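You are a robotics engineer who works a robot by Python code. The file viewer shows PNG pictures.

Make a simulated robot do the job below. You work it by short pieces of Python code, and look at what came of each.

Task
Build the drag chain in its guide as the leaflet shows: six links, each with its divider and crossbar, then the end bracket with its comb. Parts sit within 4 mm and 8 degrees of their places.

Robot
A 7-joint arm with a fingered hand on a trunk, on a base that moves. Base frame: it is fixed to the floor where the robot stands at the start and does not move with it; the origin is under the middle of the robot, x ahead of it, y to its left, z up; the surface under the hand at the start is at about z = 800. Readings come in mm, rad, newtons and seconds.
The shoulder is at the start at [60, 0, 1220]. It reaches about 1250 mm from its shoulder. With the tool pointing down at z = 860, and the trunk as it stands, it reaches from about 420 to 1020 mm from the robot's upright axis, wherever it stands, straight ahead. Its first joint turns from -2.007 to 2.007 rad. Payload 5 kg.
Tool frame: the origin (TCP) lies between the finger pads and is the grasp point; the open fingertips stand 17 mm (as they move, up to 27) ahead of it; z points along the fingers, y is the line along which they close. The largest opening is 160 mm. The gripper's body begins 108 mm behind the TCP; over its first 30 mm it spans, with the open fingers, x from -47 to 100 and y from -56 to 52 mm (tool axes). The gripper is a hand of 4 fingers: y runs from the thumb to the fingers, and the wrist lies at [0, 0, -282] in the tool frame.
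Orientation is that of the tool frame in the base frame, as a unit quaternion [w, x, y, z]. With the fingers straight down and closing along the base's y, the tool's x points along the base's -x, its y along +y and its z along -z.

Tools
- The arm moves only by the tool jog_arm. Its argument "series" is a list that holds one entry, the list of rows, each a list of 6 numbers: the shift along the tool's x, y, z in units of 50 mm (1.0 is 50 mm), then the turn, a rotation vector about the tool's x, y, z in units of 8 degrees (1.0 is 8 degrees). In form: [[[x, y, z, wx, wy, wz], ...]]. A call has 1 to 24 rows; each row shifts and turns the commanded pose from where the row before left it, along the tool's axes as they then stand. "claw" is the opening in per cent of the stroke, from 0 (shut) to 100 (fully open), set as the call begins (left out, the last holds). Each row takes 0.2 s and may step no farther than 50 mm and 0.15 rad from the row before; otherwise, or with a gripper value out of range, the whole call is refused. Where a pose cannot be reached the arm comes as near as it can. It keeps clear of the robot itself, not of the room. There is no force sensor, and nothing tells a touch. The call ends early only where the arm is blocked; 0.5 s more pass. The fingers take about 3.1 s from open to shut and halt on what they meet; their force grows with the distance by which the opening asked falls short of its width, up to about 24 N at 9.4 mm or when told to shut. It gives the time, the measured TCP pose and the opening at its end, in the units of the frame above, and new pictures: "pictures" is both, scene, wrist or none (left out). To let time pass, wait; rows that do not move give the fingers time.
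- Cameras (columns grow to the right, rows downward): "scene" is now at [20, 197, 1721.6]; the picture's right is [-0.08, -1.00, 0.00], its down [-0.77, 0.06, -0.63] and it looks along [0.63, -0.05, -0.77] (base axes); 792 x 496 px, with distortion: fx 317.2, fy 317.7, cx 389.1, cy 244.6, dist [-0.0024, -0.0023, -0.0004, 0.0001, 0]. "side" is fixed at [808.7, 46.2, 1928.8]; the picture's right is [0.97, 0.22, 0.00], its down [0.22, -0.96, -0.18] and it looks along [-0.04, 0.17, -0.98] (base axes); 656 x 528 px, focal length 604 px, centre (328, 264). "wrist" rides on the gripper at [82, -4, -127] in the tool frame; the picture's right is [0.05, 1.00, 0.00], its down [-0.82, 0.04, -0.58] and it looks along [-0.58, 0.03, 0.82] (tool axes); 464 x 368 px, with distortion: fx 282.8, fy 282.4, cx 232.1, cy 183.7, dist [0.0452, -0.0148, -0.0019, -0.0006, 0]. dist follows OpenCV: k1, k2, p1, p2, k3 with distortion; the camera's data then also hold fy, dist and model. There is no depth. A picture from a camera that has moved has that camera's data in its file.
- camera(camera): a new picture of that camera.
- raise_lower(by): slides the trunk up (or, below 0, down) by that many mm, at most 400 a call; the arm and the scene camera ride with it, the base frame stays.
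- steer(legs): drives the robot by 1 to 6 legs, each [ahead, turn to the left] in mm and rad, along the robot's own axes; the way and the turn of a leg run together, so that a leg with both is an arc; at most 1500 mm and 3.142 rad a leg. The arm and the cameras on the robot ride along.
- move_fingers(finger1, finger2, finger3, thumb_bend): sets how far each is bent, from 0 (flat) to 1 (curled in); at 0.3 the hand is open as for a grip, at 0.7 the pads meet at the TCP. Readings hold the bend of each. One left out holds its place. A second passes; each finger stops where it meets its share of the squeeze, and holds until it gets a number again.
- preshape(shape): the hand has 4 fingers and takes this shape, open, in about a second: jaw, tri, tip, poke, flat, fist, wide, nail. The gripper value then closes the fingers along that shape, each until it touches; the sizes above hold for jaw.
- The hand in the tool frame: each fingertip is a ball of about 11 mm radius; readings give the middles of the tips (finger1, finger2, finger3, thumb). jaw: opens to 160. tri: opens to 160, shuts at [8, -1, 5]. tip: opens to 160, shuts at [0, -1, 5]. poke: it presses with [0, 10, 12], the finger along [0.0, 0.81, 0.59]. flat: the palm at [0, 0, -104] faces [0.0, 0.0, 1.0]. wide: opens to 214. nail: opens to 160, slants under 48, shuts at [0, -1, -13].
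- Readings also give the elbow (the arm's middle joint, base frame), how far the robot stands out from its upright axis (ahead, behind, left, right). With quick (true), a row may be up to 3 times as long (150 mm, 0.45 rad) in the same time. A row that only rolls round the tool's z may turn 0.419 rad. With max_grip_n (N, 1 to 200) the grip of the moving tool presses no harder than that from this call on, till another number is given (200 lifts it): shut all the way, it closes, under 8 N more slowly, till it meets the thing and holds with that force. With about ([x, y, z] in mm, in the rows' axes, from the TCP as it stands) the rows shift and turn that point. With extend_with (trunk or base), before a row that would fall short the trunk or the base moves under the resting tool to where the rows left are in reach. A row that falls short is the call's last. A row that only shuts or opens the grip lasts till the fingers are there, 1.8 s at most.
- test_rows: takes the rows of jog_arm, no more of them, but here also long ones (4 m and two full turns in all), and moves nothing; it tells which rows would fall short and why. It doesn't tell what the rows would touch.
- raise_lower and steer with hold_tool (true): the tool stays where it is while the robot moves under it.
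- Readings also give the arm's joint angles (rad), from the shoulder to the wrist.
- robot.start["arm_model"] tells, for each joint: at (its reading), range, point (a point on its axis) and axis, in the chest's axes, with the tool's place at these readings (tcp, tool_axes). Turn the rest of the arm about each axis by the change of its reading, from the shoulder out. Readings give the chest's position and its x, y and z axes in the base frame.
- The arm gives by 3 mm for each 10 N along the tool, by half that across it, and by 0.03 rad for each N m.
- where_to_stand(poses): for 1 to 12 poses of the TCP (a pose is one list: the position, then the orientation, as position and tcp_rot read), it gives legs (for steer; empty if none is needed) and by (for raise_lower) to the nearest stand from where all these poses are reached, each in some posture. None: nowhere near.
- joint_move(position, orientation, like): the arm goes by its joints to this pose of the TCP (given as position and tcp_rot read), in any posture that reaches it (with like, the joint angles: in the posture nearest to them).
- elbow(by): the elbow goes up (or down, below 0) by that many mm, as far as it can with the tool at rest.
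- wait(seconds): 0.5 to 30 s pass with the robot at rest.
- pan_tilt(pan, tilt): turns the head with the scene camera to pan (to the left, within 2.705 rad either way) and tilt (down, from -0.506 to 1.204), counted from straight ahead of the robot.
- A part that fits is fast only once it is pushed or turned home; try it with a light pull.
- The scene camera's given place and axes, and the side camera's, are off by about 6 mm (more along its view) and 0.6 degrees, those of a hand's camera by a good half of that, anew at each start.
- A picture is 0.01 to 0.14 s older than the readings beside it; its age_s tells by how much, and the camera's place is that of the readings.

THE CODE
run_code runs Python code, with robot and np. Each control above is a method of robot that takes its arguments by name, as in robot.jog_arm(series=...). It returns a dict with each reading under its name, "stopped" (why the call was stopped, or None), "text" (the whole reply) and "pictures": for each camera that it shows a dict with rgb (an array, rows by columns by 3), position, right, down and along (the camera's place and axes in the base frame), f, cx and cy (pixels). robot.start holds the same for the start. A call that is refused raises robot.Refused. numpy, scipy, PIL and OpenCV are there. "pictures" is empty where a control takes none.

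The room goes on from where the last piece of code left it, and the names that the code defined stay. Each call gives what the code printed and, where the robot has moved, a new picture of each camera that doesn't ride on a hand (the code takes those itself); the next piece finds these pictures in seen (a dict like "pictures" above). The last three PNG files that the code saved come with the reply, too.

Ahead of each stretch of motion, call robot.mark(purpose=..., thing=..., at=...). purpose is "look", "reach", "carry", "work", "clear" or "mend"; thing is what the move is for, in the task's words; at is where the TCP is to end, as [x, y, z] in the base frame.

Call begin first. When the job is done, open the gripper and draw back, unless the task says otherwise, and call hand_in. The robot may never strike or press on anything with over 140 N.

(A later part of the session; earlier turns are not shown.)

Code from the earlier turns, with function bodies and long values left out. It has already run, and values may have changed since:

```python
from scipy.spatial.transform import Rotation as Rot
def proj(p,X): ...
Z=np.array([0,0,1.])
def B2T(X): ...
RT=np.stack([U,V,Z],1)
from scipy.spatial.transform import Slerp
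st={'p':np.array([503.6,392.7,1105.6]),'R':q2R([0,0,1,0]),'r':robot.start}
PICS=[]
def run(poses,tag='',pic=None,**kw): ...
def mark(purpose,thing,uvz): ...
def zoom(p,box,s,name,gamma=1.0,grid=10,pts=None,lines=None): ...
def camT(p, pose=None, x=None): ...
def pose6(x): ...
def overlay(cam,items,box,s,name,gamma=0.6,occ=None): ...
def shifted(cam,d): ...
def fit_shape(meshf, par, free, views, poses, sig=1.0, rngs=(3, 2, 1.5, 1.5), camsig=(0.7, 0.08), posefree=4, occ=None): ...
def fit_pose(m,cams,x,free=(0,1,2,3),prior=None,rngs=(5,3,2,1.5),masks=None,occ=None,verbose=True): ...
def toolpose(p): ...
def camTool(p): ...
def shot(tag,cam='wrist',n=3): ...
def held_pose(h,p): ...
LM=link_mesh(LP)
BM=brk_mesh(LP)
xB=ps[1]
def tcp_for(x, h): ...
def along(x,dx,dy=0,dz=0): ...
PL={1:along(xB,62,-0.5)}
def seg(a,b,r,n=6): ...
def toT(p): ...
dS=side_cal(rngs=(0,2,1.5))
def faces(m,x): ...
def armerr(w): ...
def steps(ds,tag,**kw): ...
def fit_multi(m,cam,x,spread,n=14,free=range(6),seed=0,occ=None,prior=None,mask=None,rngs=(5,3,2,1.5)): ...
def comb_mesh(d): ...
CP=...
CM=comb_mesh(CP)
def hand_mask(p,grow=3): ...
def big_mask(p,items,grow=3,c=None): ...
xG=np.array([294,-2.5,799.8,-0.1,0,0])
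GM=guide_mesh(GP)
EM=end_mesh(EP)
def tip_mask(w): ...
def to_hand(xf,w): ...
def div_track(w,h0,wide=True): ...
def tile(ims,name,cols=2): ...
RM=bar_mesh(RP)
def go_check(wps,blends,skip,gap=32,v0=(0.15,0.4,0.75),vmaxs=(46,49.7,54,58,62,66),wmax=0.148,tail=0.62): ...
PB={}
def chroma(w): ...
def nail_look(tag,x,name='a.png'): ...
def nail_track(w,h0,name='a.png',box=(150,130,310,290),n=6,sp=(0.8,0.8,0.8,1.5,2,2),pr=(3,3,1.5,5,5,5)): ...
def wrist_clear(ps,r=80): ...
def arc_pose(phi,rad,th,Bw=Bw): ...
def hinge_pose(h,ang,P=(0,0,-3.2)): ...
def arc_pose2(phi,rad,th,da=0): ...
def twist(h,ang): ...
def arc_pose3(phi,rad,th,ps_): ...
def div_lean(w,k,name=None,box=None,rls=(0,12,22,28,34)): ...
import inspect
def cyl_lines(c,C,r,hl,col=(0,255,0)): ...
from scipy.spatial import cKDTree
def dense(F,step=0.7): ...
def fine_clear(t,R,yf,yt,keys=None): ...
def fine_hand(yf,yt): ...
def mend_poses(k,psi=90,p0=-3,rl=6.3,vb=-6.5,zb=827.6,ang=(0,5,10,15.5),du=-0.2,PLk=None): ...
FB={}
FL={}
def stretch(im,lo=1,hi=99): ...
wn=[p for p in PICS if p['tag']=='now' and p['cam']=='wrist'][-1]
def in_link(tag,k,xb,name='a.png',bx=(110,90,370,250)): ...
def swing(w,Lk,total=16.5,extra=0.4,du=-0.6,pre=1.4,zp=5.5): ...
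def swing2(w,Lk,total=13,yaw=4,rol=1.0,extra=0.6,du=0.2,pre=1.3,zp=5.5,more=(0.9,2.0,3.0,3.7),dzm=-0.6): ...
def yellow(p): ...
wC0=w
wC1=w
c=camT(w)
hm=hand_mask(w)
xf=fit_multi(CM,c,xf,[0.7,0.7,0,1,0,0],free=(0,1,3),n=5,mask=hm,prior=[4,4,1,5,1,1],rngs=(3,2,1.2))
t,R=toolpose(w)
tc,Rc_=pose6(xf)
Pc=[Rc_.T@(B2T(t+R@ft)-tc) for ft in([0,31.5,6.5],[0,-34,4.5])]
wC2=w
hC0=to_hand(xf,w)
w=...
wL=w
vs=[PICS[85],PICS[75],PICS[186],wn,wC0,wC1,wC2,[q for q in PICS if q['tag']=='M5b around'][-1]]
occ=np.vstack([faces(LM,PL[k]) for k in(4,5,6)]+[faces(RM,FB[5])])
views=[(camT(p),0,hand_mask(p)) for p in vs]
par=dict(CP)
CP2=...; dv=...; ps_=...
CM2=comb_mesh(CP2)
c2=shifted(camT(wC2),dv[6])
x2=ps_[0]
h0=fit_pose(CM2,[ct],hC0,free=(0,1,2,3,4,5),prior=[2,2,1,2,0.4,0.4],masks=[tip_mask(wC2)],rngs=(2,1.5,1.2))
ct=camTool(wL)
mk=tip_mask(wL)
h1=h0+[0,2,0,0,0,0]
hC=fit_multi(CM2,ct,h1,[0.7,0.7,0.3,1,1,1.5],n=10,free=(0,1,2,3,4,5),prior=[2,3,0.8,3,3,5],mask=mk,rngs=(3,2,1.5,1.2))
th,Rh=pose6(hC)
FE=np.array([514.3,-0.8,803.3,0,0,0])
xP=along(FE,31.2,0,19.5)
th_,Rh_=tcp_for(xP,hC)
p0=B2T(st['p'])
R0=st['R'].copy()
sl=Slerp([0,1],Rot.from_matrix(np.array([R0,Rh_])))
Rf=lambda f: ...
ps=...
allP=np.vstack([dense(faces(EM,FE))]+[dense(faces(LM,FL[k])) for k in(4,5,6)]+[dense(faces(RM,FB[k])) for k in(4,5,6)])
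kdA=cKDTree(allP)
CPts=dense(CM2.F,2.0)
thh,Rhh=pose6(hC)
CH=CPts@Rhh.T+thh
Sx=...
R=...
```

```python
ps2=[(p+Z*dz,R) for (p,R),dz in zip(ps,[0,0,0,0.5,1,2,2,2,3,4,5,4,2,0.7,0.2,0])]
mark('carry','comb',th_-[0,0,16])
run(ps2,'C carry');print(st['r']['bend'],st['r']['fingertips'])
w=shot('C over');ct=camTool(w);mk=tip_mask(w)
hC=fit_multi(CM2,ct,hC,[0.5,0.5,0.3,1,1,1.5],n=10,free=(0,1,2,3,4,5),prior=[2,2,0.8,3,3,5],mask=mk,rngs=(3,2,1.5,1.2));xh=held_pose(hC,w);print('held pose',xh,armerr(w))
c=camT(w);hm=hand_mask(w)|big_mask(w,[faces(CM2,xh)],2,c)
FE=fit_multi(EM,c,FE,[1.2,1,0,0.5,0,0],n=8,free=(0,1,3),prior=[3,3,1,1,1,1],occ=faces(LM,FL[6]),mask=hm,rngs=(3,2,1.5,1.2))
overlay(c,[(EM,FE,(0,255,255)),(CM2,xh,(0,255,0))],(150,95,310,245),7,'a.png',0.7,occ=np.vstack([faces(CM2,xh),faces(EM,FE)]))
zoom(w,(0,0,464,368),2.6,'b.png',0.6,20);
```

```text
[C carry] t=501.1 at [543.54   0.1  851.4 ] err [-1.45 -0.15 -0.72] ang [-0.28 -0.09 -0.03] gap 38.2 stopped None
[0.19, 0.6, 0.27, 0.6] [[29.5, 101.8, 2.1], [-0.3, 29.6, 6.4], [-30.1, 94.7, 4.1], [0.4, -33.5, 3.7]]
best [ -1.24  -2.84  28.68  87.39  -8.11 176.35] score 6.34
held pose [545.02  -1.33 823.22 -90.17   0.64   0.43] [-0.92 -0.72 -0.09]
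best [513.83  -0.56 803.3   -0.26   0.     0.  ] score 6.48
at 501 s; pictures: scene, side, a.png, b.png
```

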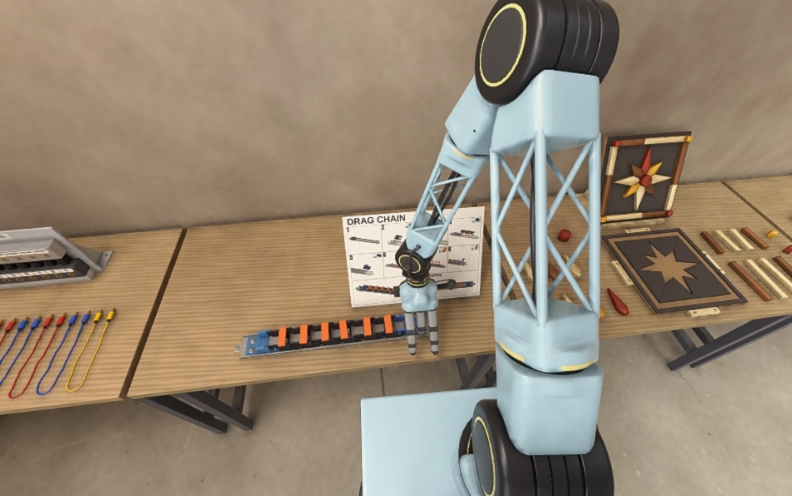

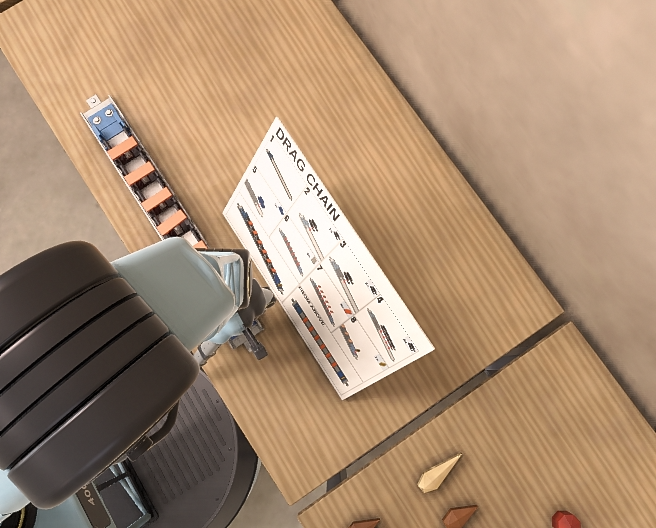

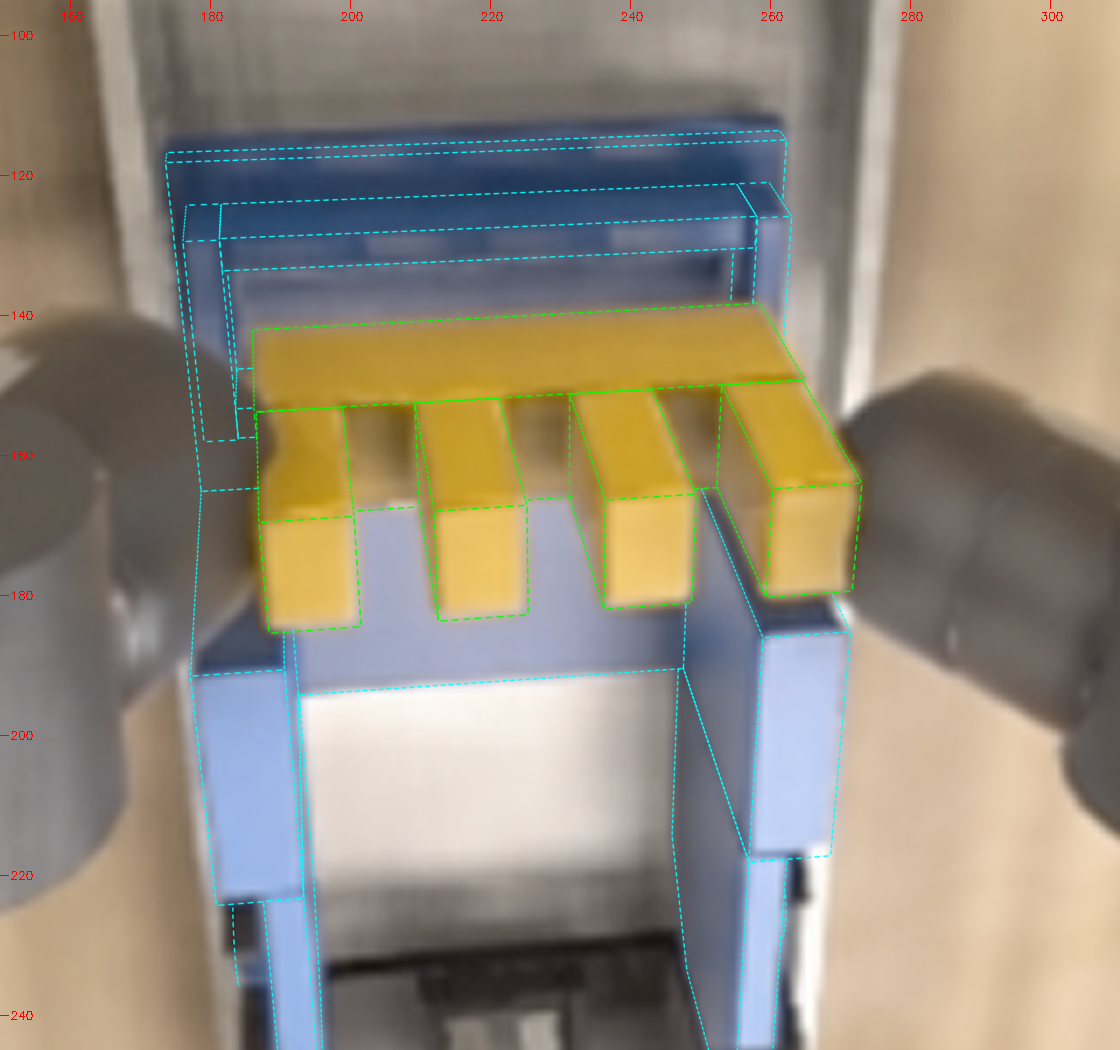

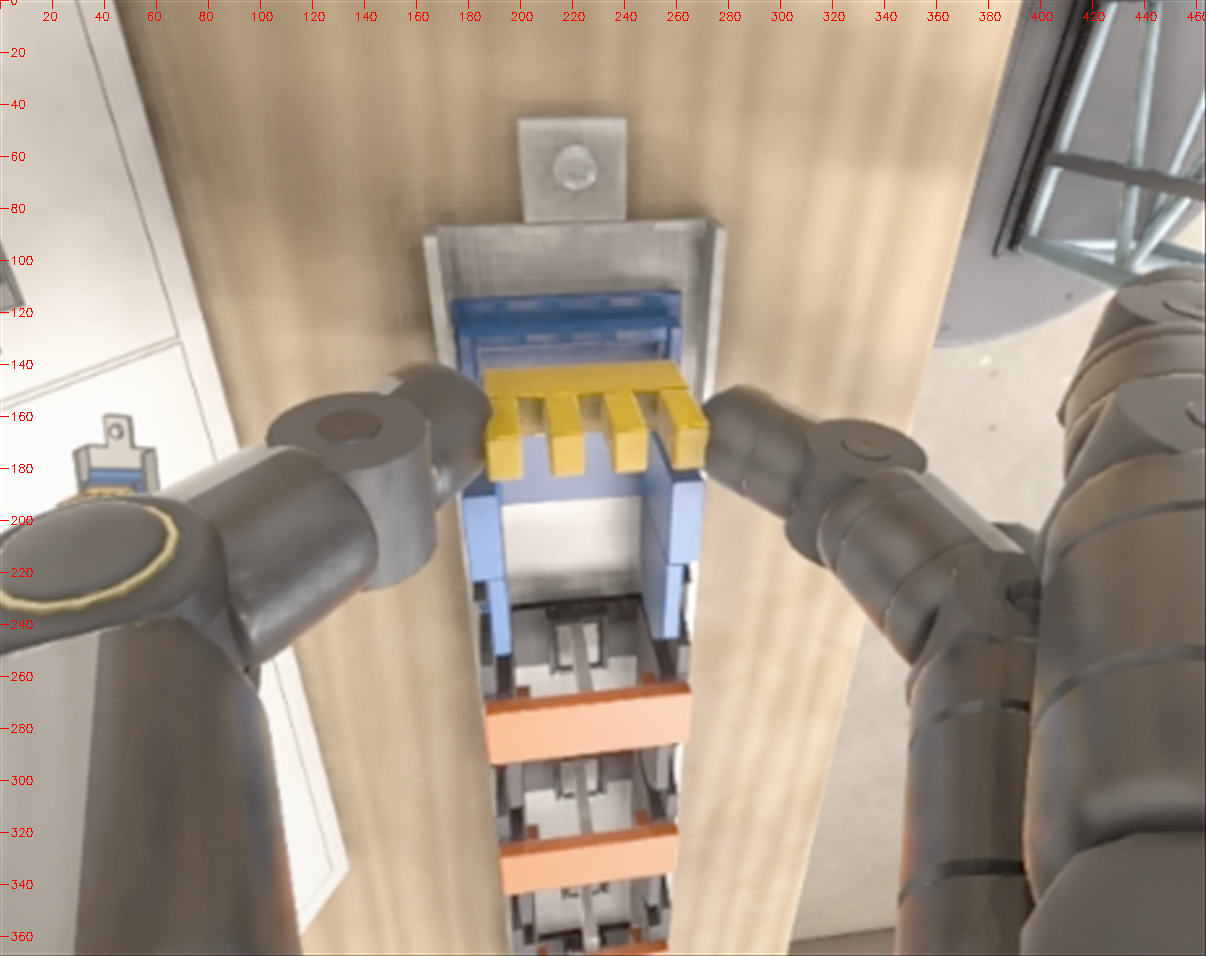

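```python
wO=w
def comb_state(tag,name='a.png'):
    global hC,FE
    w=shot(tag);ct=camTool(w);mk=tip_mask(w);c=camT(w)
    t,R=toolpose(w);Rt=RT.T@R;occT=(faces(EM,FE)-B2T(t))@Rt
    hC=fit_multi(CM2,ct,hC,[0.5,0.5,0.5,1,1,1.5],n=8,free=(0,1,2,3,4,5),prior=[2,2,1.2,3,3,5],mask=mk,occ=occT,rngs=(3,2,1.5,1.2));xh=held_pose(hC,w)
    hm=hand_mask(w)|big_mask(w,[faces(CM2,xh)],1,c)
    FE=fit_multi(EM,c,FE,[0.8,0.6,0.3,0.3,0,0],n=6,free=(0,1,2,3),prior=[3,3,0.7,1,1,1],occ=faces(LM,FL[6]),mask=hm,rngs=(3,2,1.5,1.2))
    print('comb - pocket',(xh-along(FE,31.2)-[0,0,0,-90,0,0]).round(2),'err',armerr(w).round(2),'tcp',B2T(t).round(1))
    overlay(c,[(EM,FE,(0,255,255)),(CM2,xh,(0,255,0))],(150,105,310,245),7,name,0.7,occ=np.vstack([faces(CM2,xh),faces(EM,FE)]));return w,xh
mark('carry','comb',B2T(st['p'])+[0.1,0.6,-14])
steps([(0.1,0.5,-2.5),(0.1,0.6,-6),(0.1,0.6,-9.5),(0.1,0.6,-12.3),(0.1,0.6,-14)],'C enter')
w,xh=comb_state('C enter')
```

```text
[C enter] t=502.5 at [545.02  -0.02 837.  ] err [-0.07 -0.87 -1.12] ang [-0.28 -0.09 -0.03] gap 38.8 stopped None
best [ -1.04  -2.36  28.12  87.56  -7.06 176.12] score 5.94
best [512.57  -0.61 802.8   -0.39   0.     0.  ] score 6.36
comb - pocket [ 1.73  0.01  7.13 -0.01 -0.39  0.18] err [-0.65 -0.39 -0.01] tcp [544.4   0.5 838.1]
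at 503 s; pictures: scene, side, a.png
```

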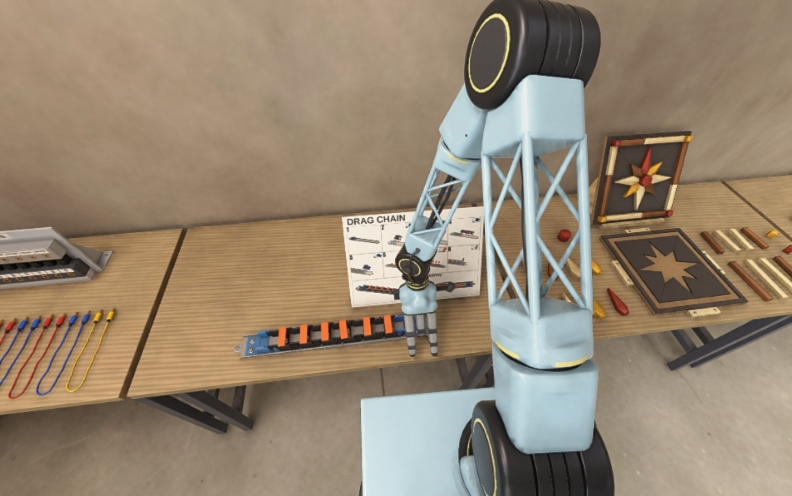

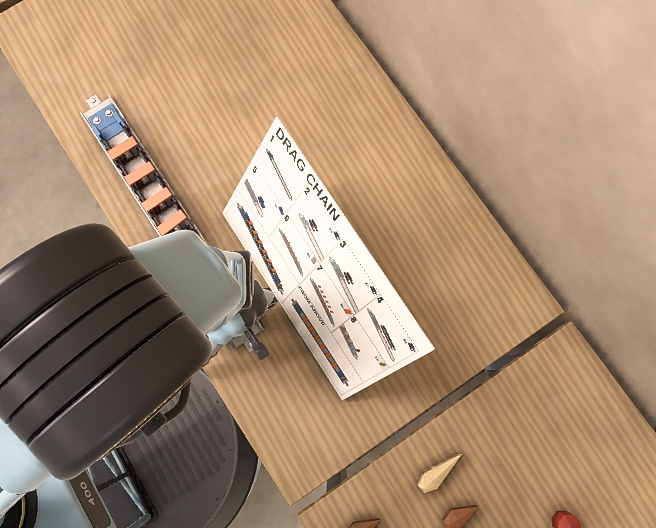

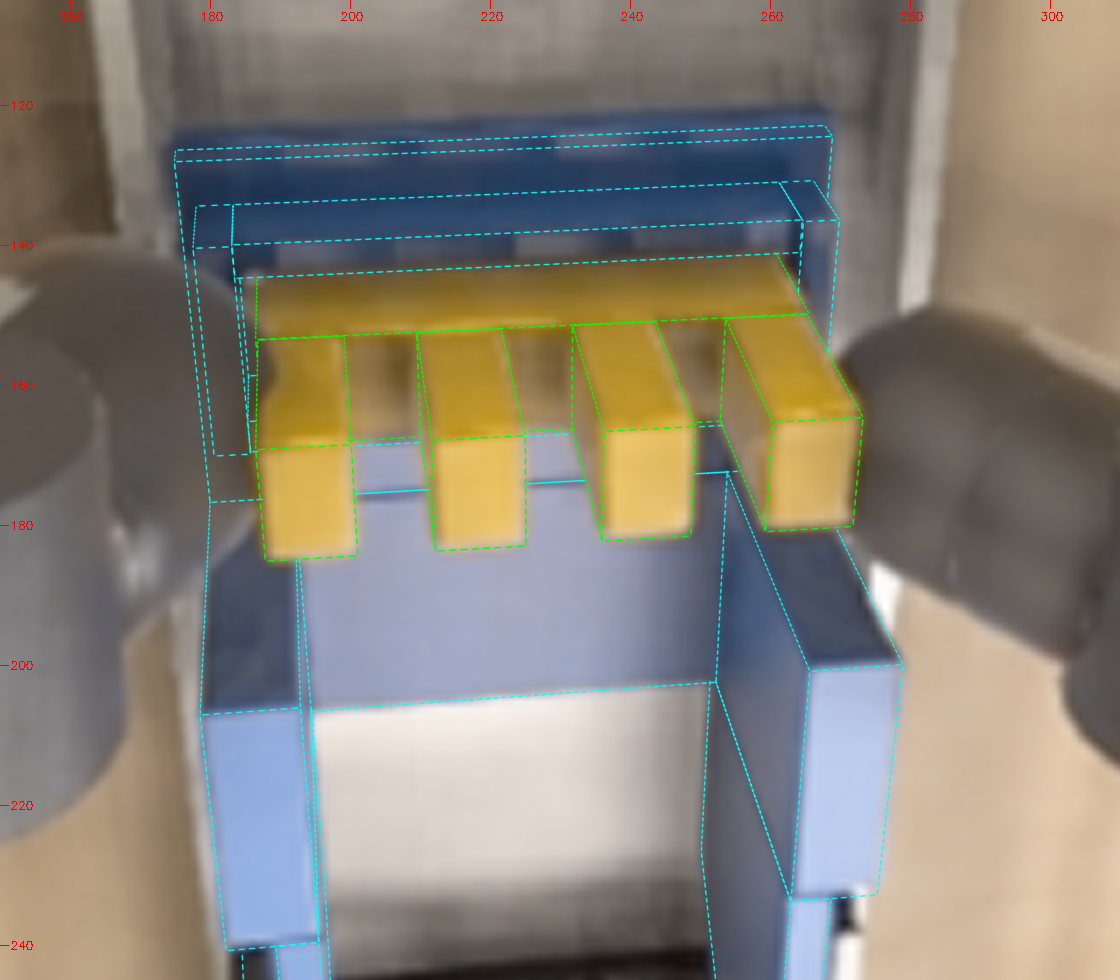

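```python
wE=w;mark('work','comb',B2T(st['p'])+[-0.9,0,-4.6])
steps([(-0.6,0,-1.5),(-0.9,0,-3.0),(-0.9,0,-4.0),(-0.9,0,-4.6)],'C press')
w,xh=comb_state('C press');print(st['r']['bend'],st['r']['fingertips'])
```

```text
[C press] t=503.4 at [543.93  -0.9  836.3 ] err [-0.26 -1.76  2.78] ang [-0.13 -0.16 -0.02] gap 39.4 stopped None
best [  0.45  -2.46  26.8   87.72  -7.79 178.21] score 5.83
best [513.19  -1.3  803.08  -0.32   0.     0.  ] score 6.47
comb - pocket [ 2.77  0.54  6.93 -0.15  0.49  2.39] err [ 0.47 -0.78  3.27] tcp [544.7   0.1 836.8]
[0.19, 0.61, 0.27, 0.6] [[29.5, 101.8, 2.1], [-0.3, 29.6, 6.4], [-30.1, 94.7, 4.1], [-0.2, -32.2, 4.4]]
at 503 s; pictures: scene, side, a.png
```

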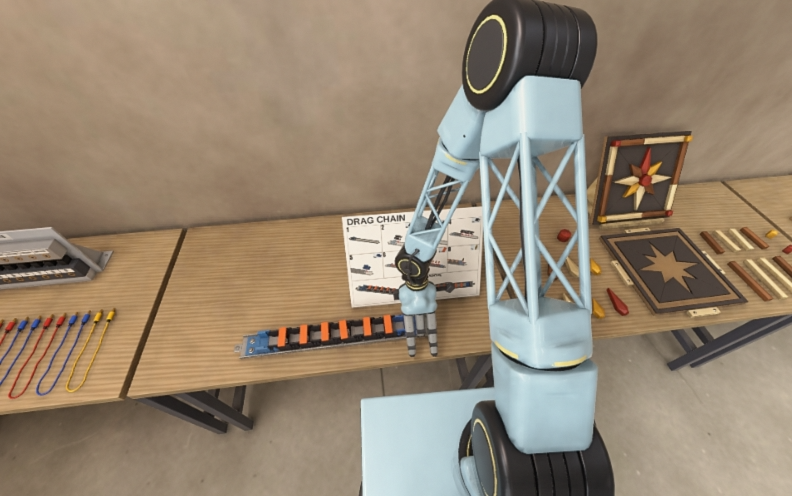

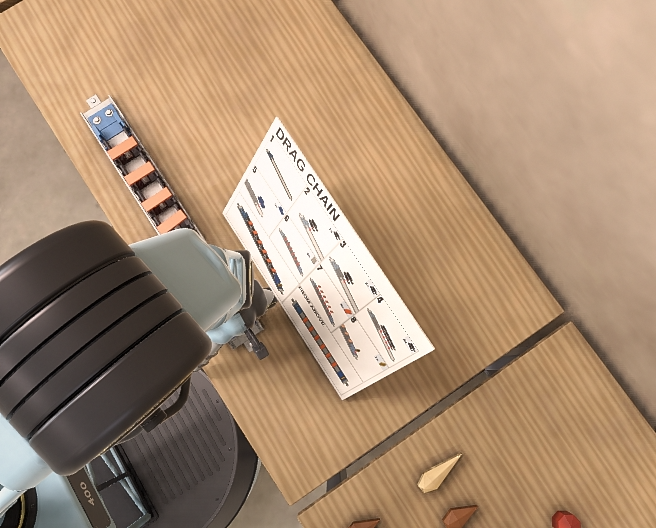

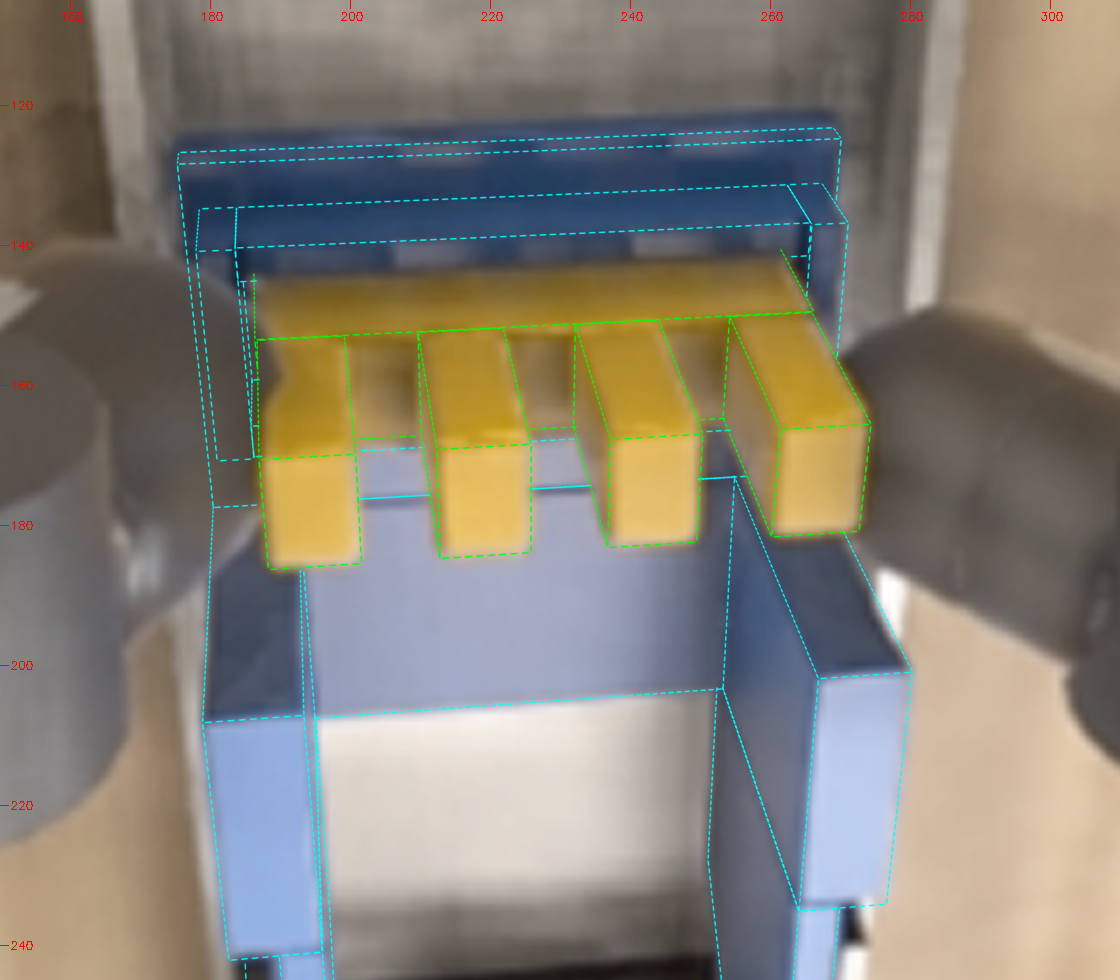

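```python
wP=w;FEp=FE.copy();mark('work','comb',B2T(st['p'])+[0.3,0.3,7])
steps([(0.1,0.1,1.5),(0.3,0.3,3.3),(0.3,0.3,5),(0.3,0.3,6.3),(0.3,0.3,7)],'C pull')
w,xh=comb_state('C pull');print(FE-FEp)
tile([zoom(p,(150,100,310,290),5,None,0.7,20) for p in(wP,w)],'b.png',2)
```

```text
[C pull] t=504.7 at [543.67  -0.05 840.3 ] err [-0.82 -1.2  -0.22] ang [-0.28 -0.09 -0.03] gap 39.0 stopped None
best [ -0.37  -2.53  27.66  87.33  -7.7  177.08] score 6.07
best [512.85  -1.44 803.11  -0.64   0.     0.  ] score 6.25
comb - pocket [2.55 0.87 9.68 0.52 0.22 1.19] err [ 0.37 -0.99 -0.04] tcp [544.9   0.2 840.5]
[-0.35 -0.14  0.03 -0.32  0.    0.  ]
at 505 s; pictures: scene, side, a.png, b.png
```

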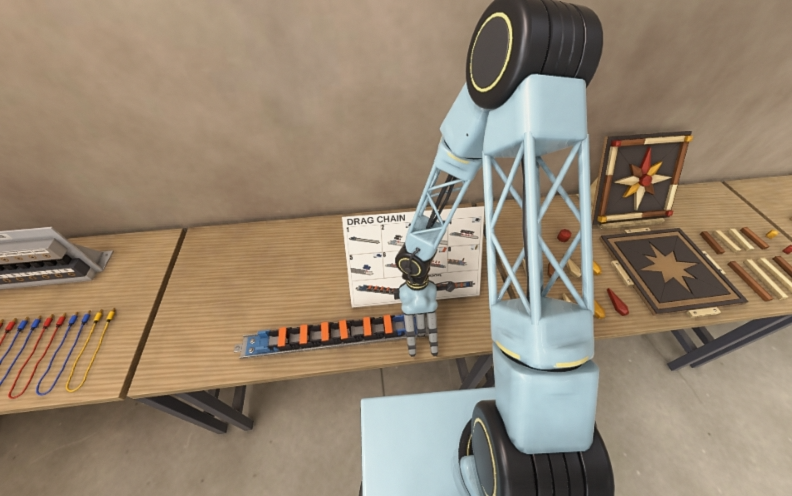

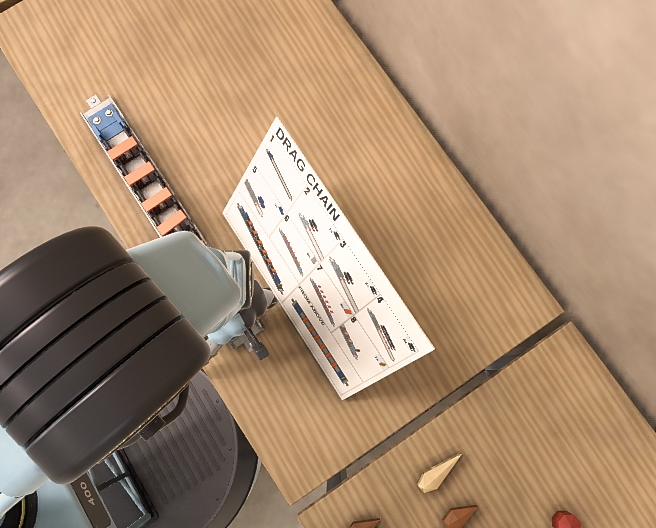

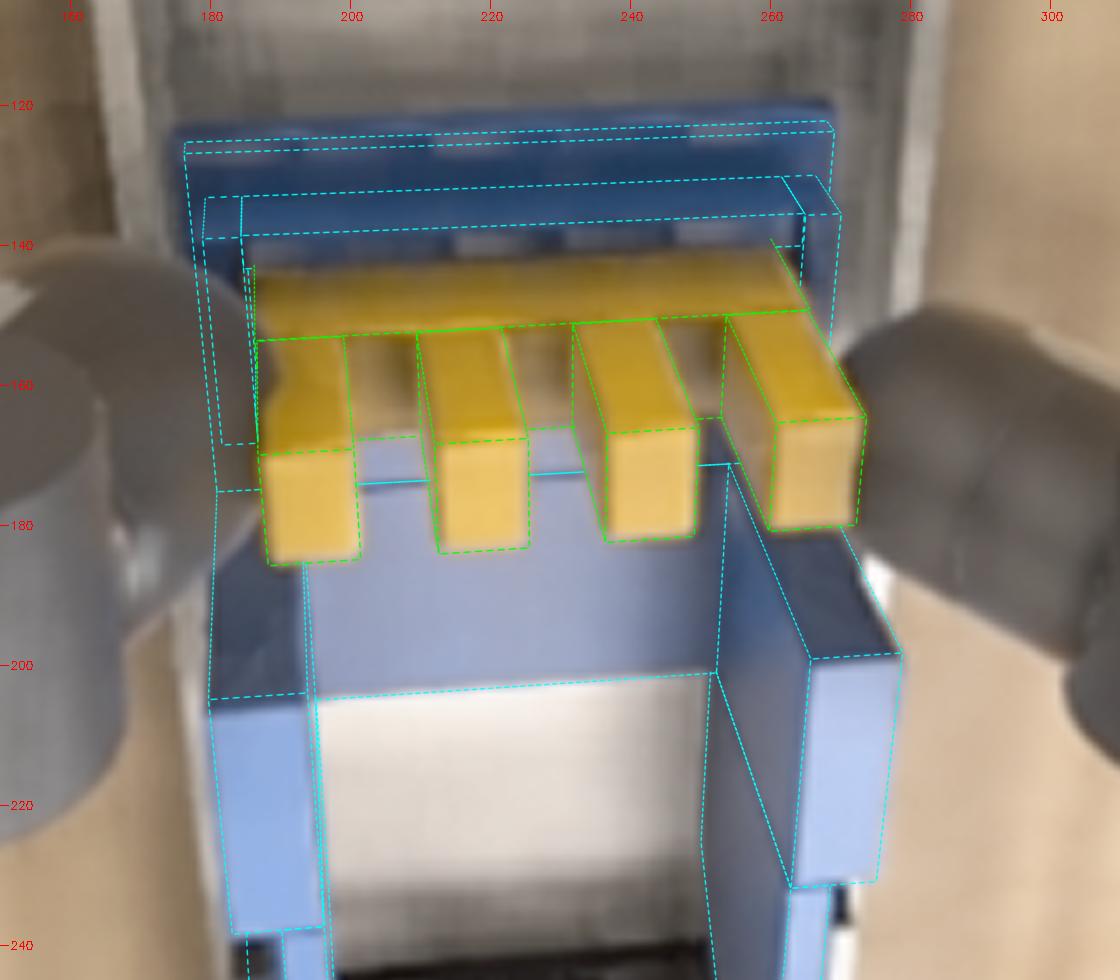

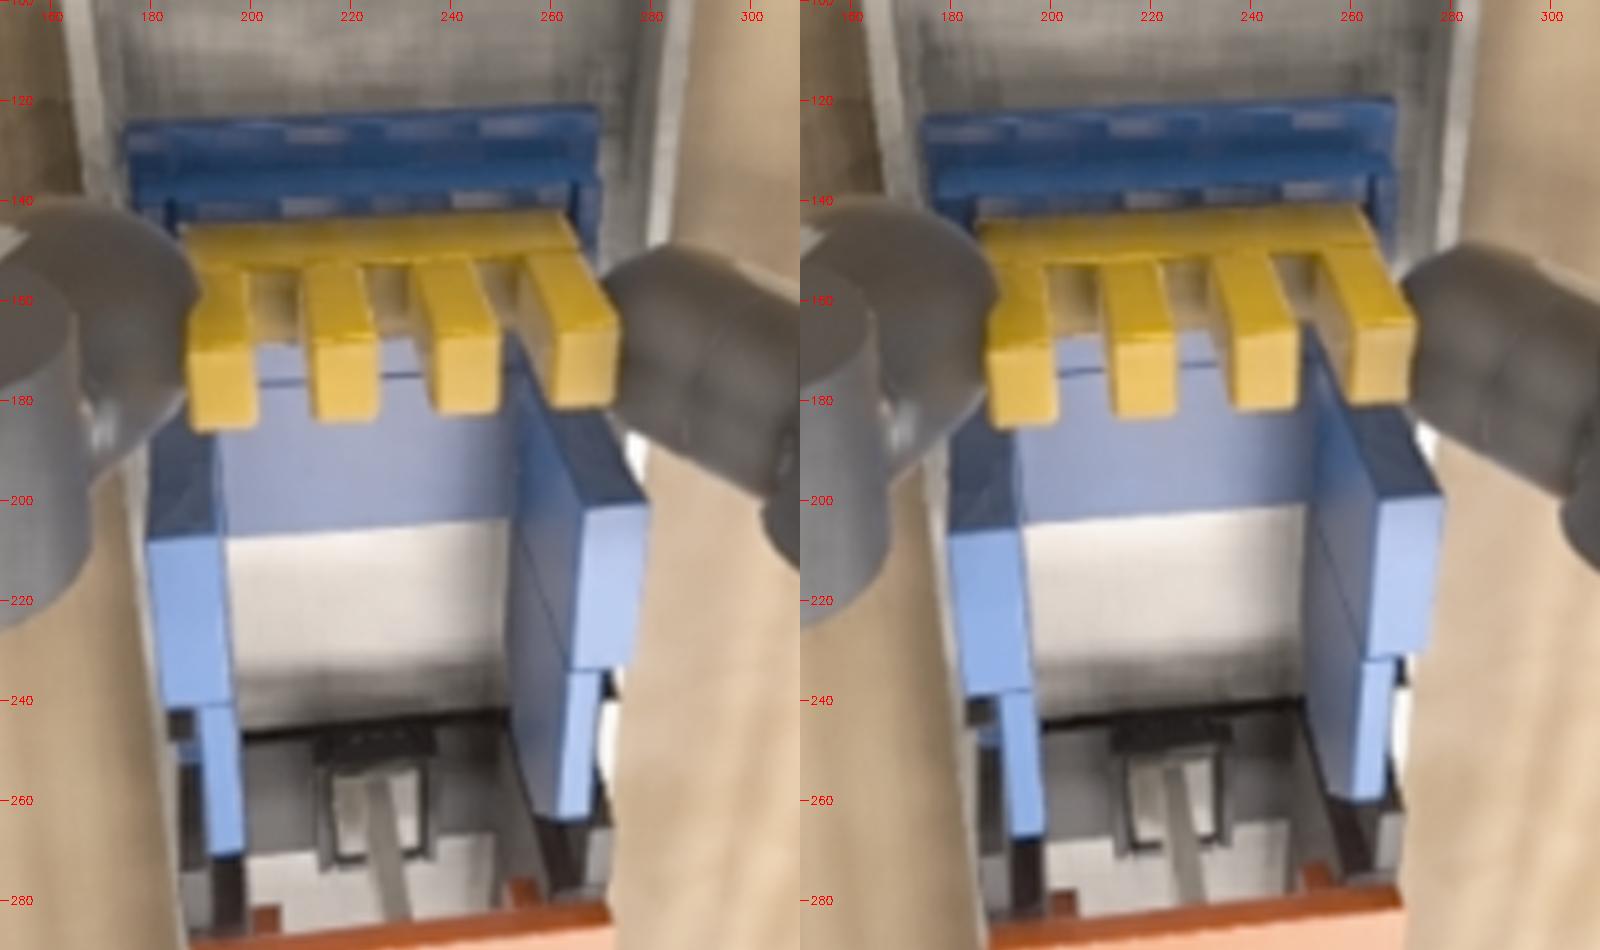

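```python
cand=[]
for i,p in enumerate(PICS):
    if p.get('cam')!='wrist' or i<62 or p['tag'].startswith('C e') or p['tag'].startswith('C p'): continue
    c_=camT(p);P=np.array([[547,-1,812.]]);q=proj(c_,P)[0];d=np.linalg.norm(c_['position']-P[0])
    if 25<q[0]<440 and 25<q[1]<345 and d<215 and (P[0]-c_['position'])@c_['along']>0:
        x,y=q.astype(int);a=p['rgb'][y-12:y+12,x-12:x+12].astype(float);blue=((a[...,2]-a[...,0])>15).mean()
        if blue>0.7: cand.append((i,p['tag'],round(d),round(blue,2),(c_['position']-P[0]).round().tolist(),q.round().tolist()))
sel=[]
for a in sorted(cand,key=lambda a:a[2]):
    if all(np.linalg.norm(np.array(a[4])-b[4])>35 for b in sel): sel.append(a)
for a in sel[:9]: print(a)
ims=[]
for a in sel[:6]:
    x,y=a[5];ims.append(stretch(zoom(PICS[a[0]],(x-50,y-50,x+50,y+50),6,None,0.8,0),1,80))
tile(ims,'a.png',3);SELP=sel
```

```text
(196, 'nail touch', 176, np.float64(1.0), [98.0, 94.0, 111.0], [185.0, 260.0])
(78, 'D3 seat', 178, np.float64(1.0), [-71.0, -57.0, 153.0], [40.0, 161.0])
(69, 'E open', 182, np.float64(1.0), [-100.0, -14.0, 151.0], [235.0, 197.0])
(235, 'M6 pinch', 190, np.float64(1.0), [-102.0, 81.0, 139.0], [375.0, 133.0])
(236, 'M6 swung', 191, np.float64(1.0), [-103.0, 118.0, 108.0], [377.0, 135.0])
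(193, 'nail hover', 208, np.float64(0.88), [101.0, 94.0, 155.0], [193.0, 212.0])
(66, 'E trim', 213, np.float64(1.0), [-100.0, -15.0, 187.0], [233.0, 171.0])
at 505 s; pictures: a.png
```

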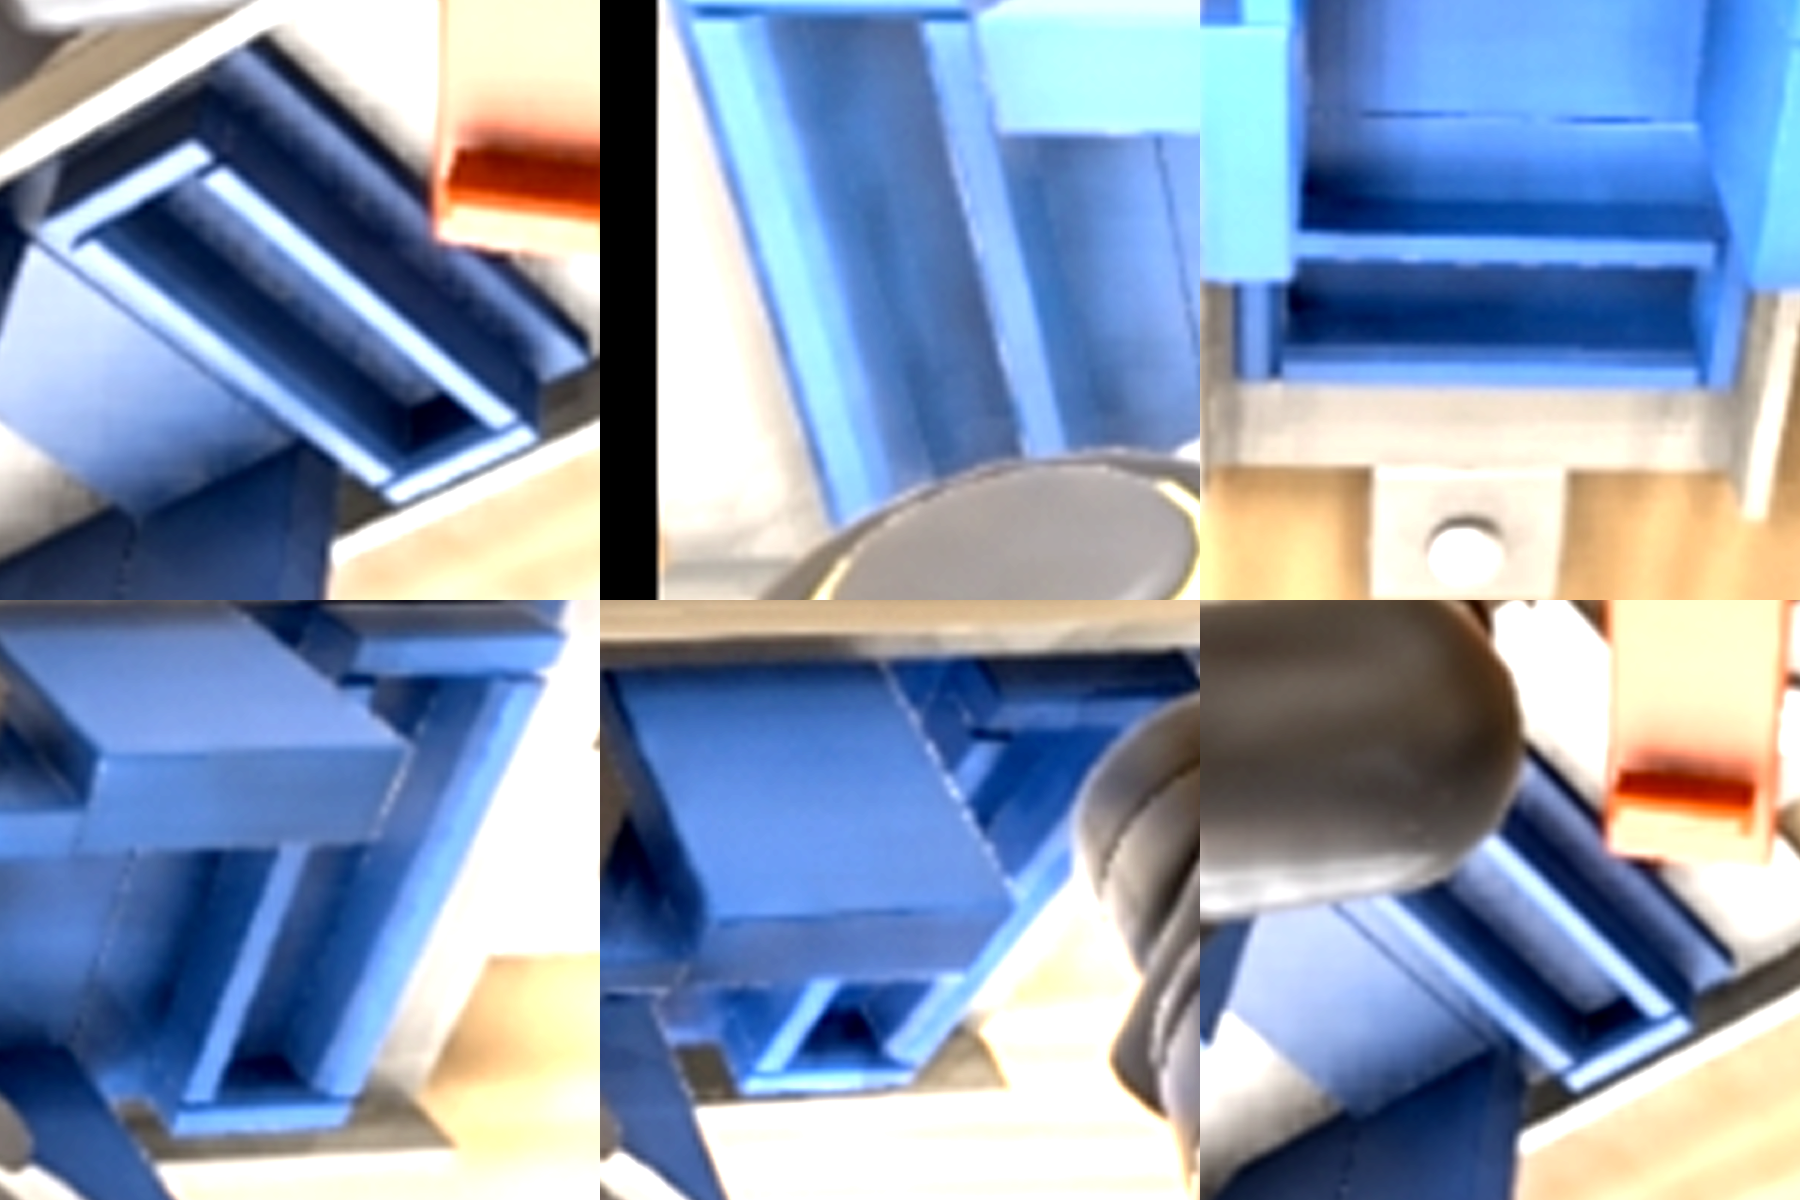

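```python
wU=w;print('xB',xB,'xG',xG,'dS',dS)
sd=shot('chain','side',n=5);cs_=shifted(toT(sd),dS)
zoom(sd,(70,85,220,265),7,'b.png',0.8,20)
xb_=fit_pose(BM,[cs_],xB,free=(0,1),rngs=(2,1.5,1.2),occ=faces(LM,PL[1]));
SB={}
for k in(1,2,3,4):
    x0=PB[k].copy();x0[2]=832.4;x0[3]=90;x0[4:]=0
    SB[k]=fit_multi(RM,cs_,x0,[1,1,0,0.5,0,0],n=6,free=(0,1,3),prior=[4,4,1,1,1,1],occ=faces(LM,np.r_[x0[:2],802.9,0,0,0]),rngs=(2,1.5,1.2))
overlay(cs_,[(BM,xb_,(0,255,0)),(GM,xG,(255,0,255))]+[(RM,SB[k],(0,255,255)) for k in SB],(70,85,220,265),7,'a.png',0.8)
print('spacings',np.diff([xb_[0]]+[SB[k][0] for k in SB]))
# wrist view: guide end, bracket, links 6, 5, 4
c=camT(wO);hm=hand_mask(wO)|big_mask(wO,[faces(CM2,held_pose(hC,wO))],2,c)
occ=np.vstack([faces(EM,FE)]+[faces(LM,FL[k]) for k in(4,5,6)])
xg_=fit_pose(GM,[c],xG,free=(0,1),rngs=(3,2,1.5),occ=occ,masks=[hm])
WB={}
for k in(5,6):
    WB[k]=fit_multi(RM,c,FB[k]-[1,0,0.5,0,0,0],[1,0.6,0,0.5,0,0],n=6,free=(0,1,3),prior=[4,4,1,1,1,1],occ=faces(LM,FL[k]),mask=hm,rngs=(2.5,1.5,1.2))
overlay(c,[(GM,xg_,(255,0,255))]+[(RM,WB[k],(0,255,0)) for k in WB],(140,40,320,368),4,'c.png',0.7,occ=occ);
```

```text
xB [ 81.34  -2.74 803.56   0.     0.     0.  ] xG [294.   -2.5 799.8  -0.1   0.    0. ] dS [ 0.33 -0.17  4.09 -0.22 -0.11 -0.19]
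pose [ 81.8   -3.15 803.56   0.     0.     0.  ] n [376] med px 0.20
best [142.78  -2.74 832.4   90.51   0.     0.  ] score 10.04
best [204.23  -1.83 832.4   90.38   0.     0.  ] score 9.99
best [265.79  -1.05 832.4   91.5    0.     0.  ] score 10.04
best [328.11  -0.72 832.4   86.36   0.     0.  ] score 6.10
spacings [60.98 61.45 61.57 62.31]
pose [294.92  -2.49 799.8   -0.1    0.     0.  ] n [478] med px 0.26
best [388.06  -0.25 832.5   90.28   0.     0.  ] score 8.14
best [450.85  -0.47 832.5  -89.68   0.     0.  ] score 9.01
at 505 s; pictures: b.png, a.png, c.png
```

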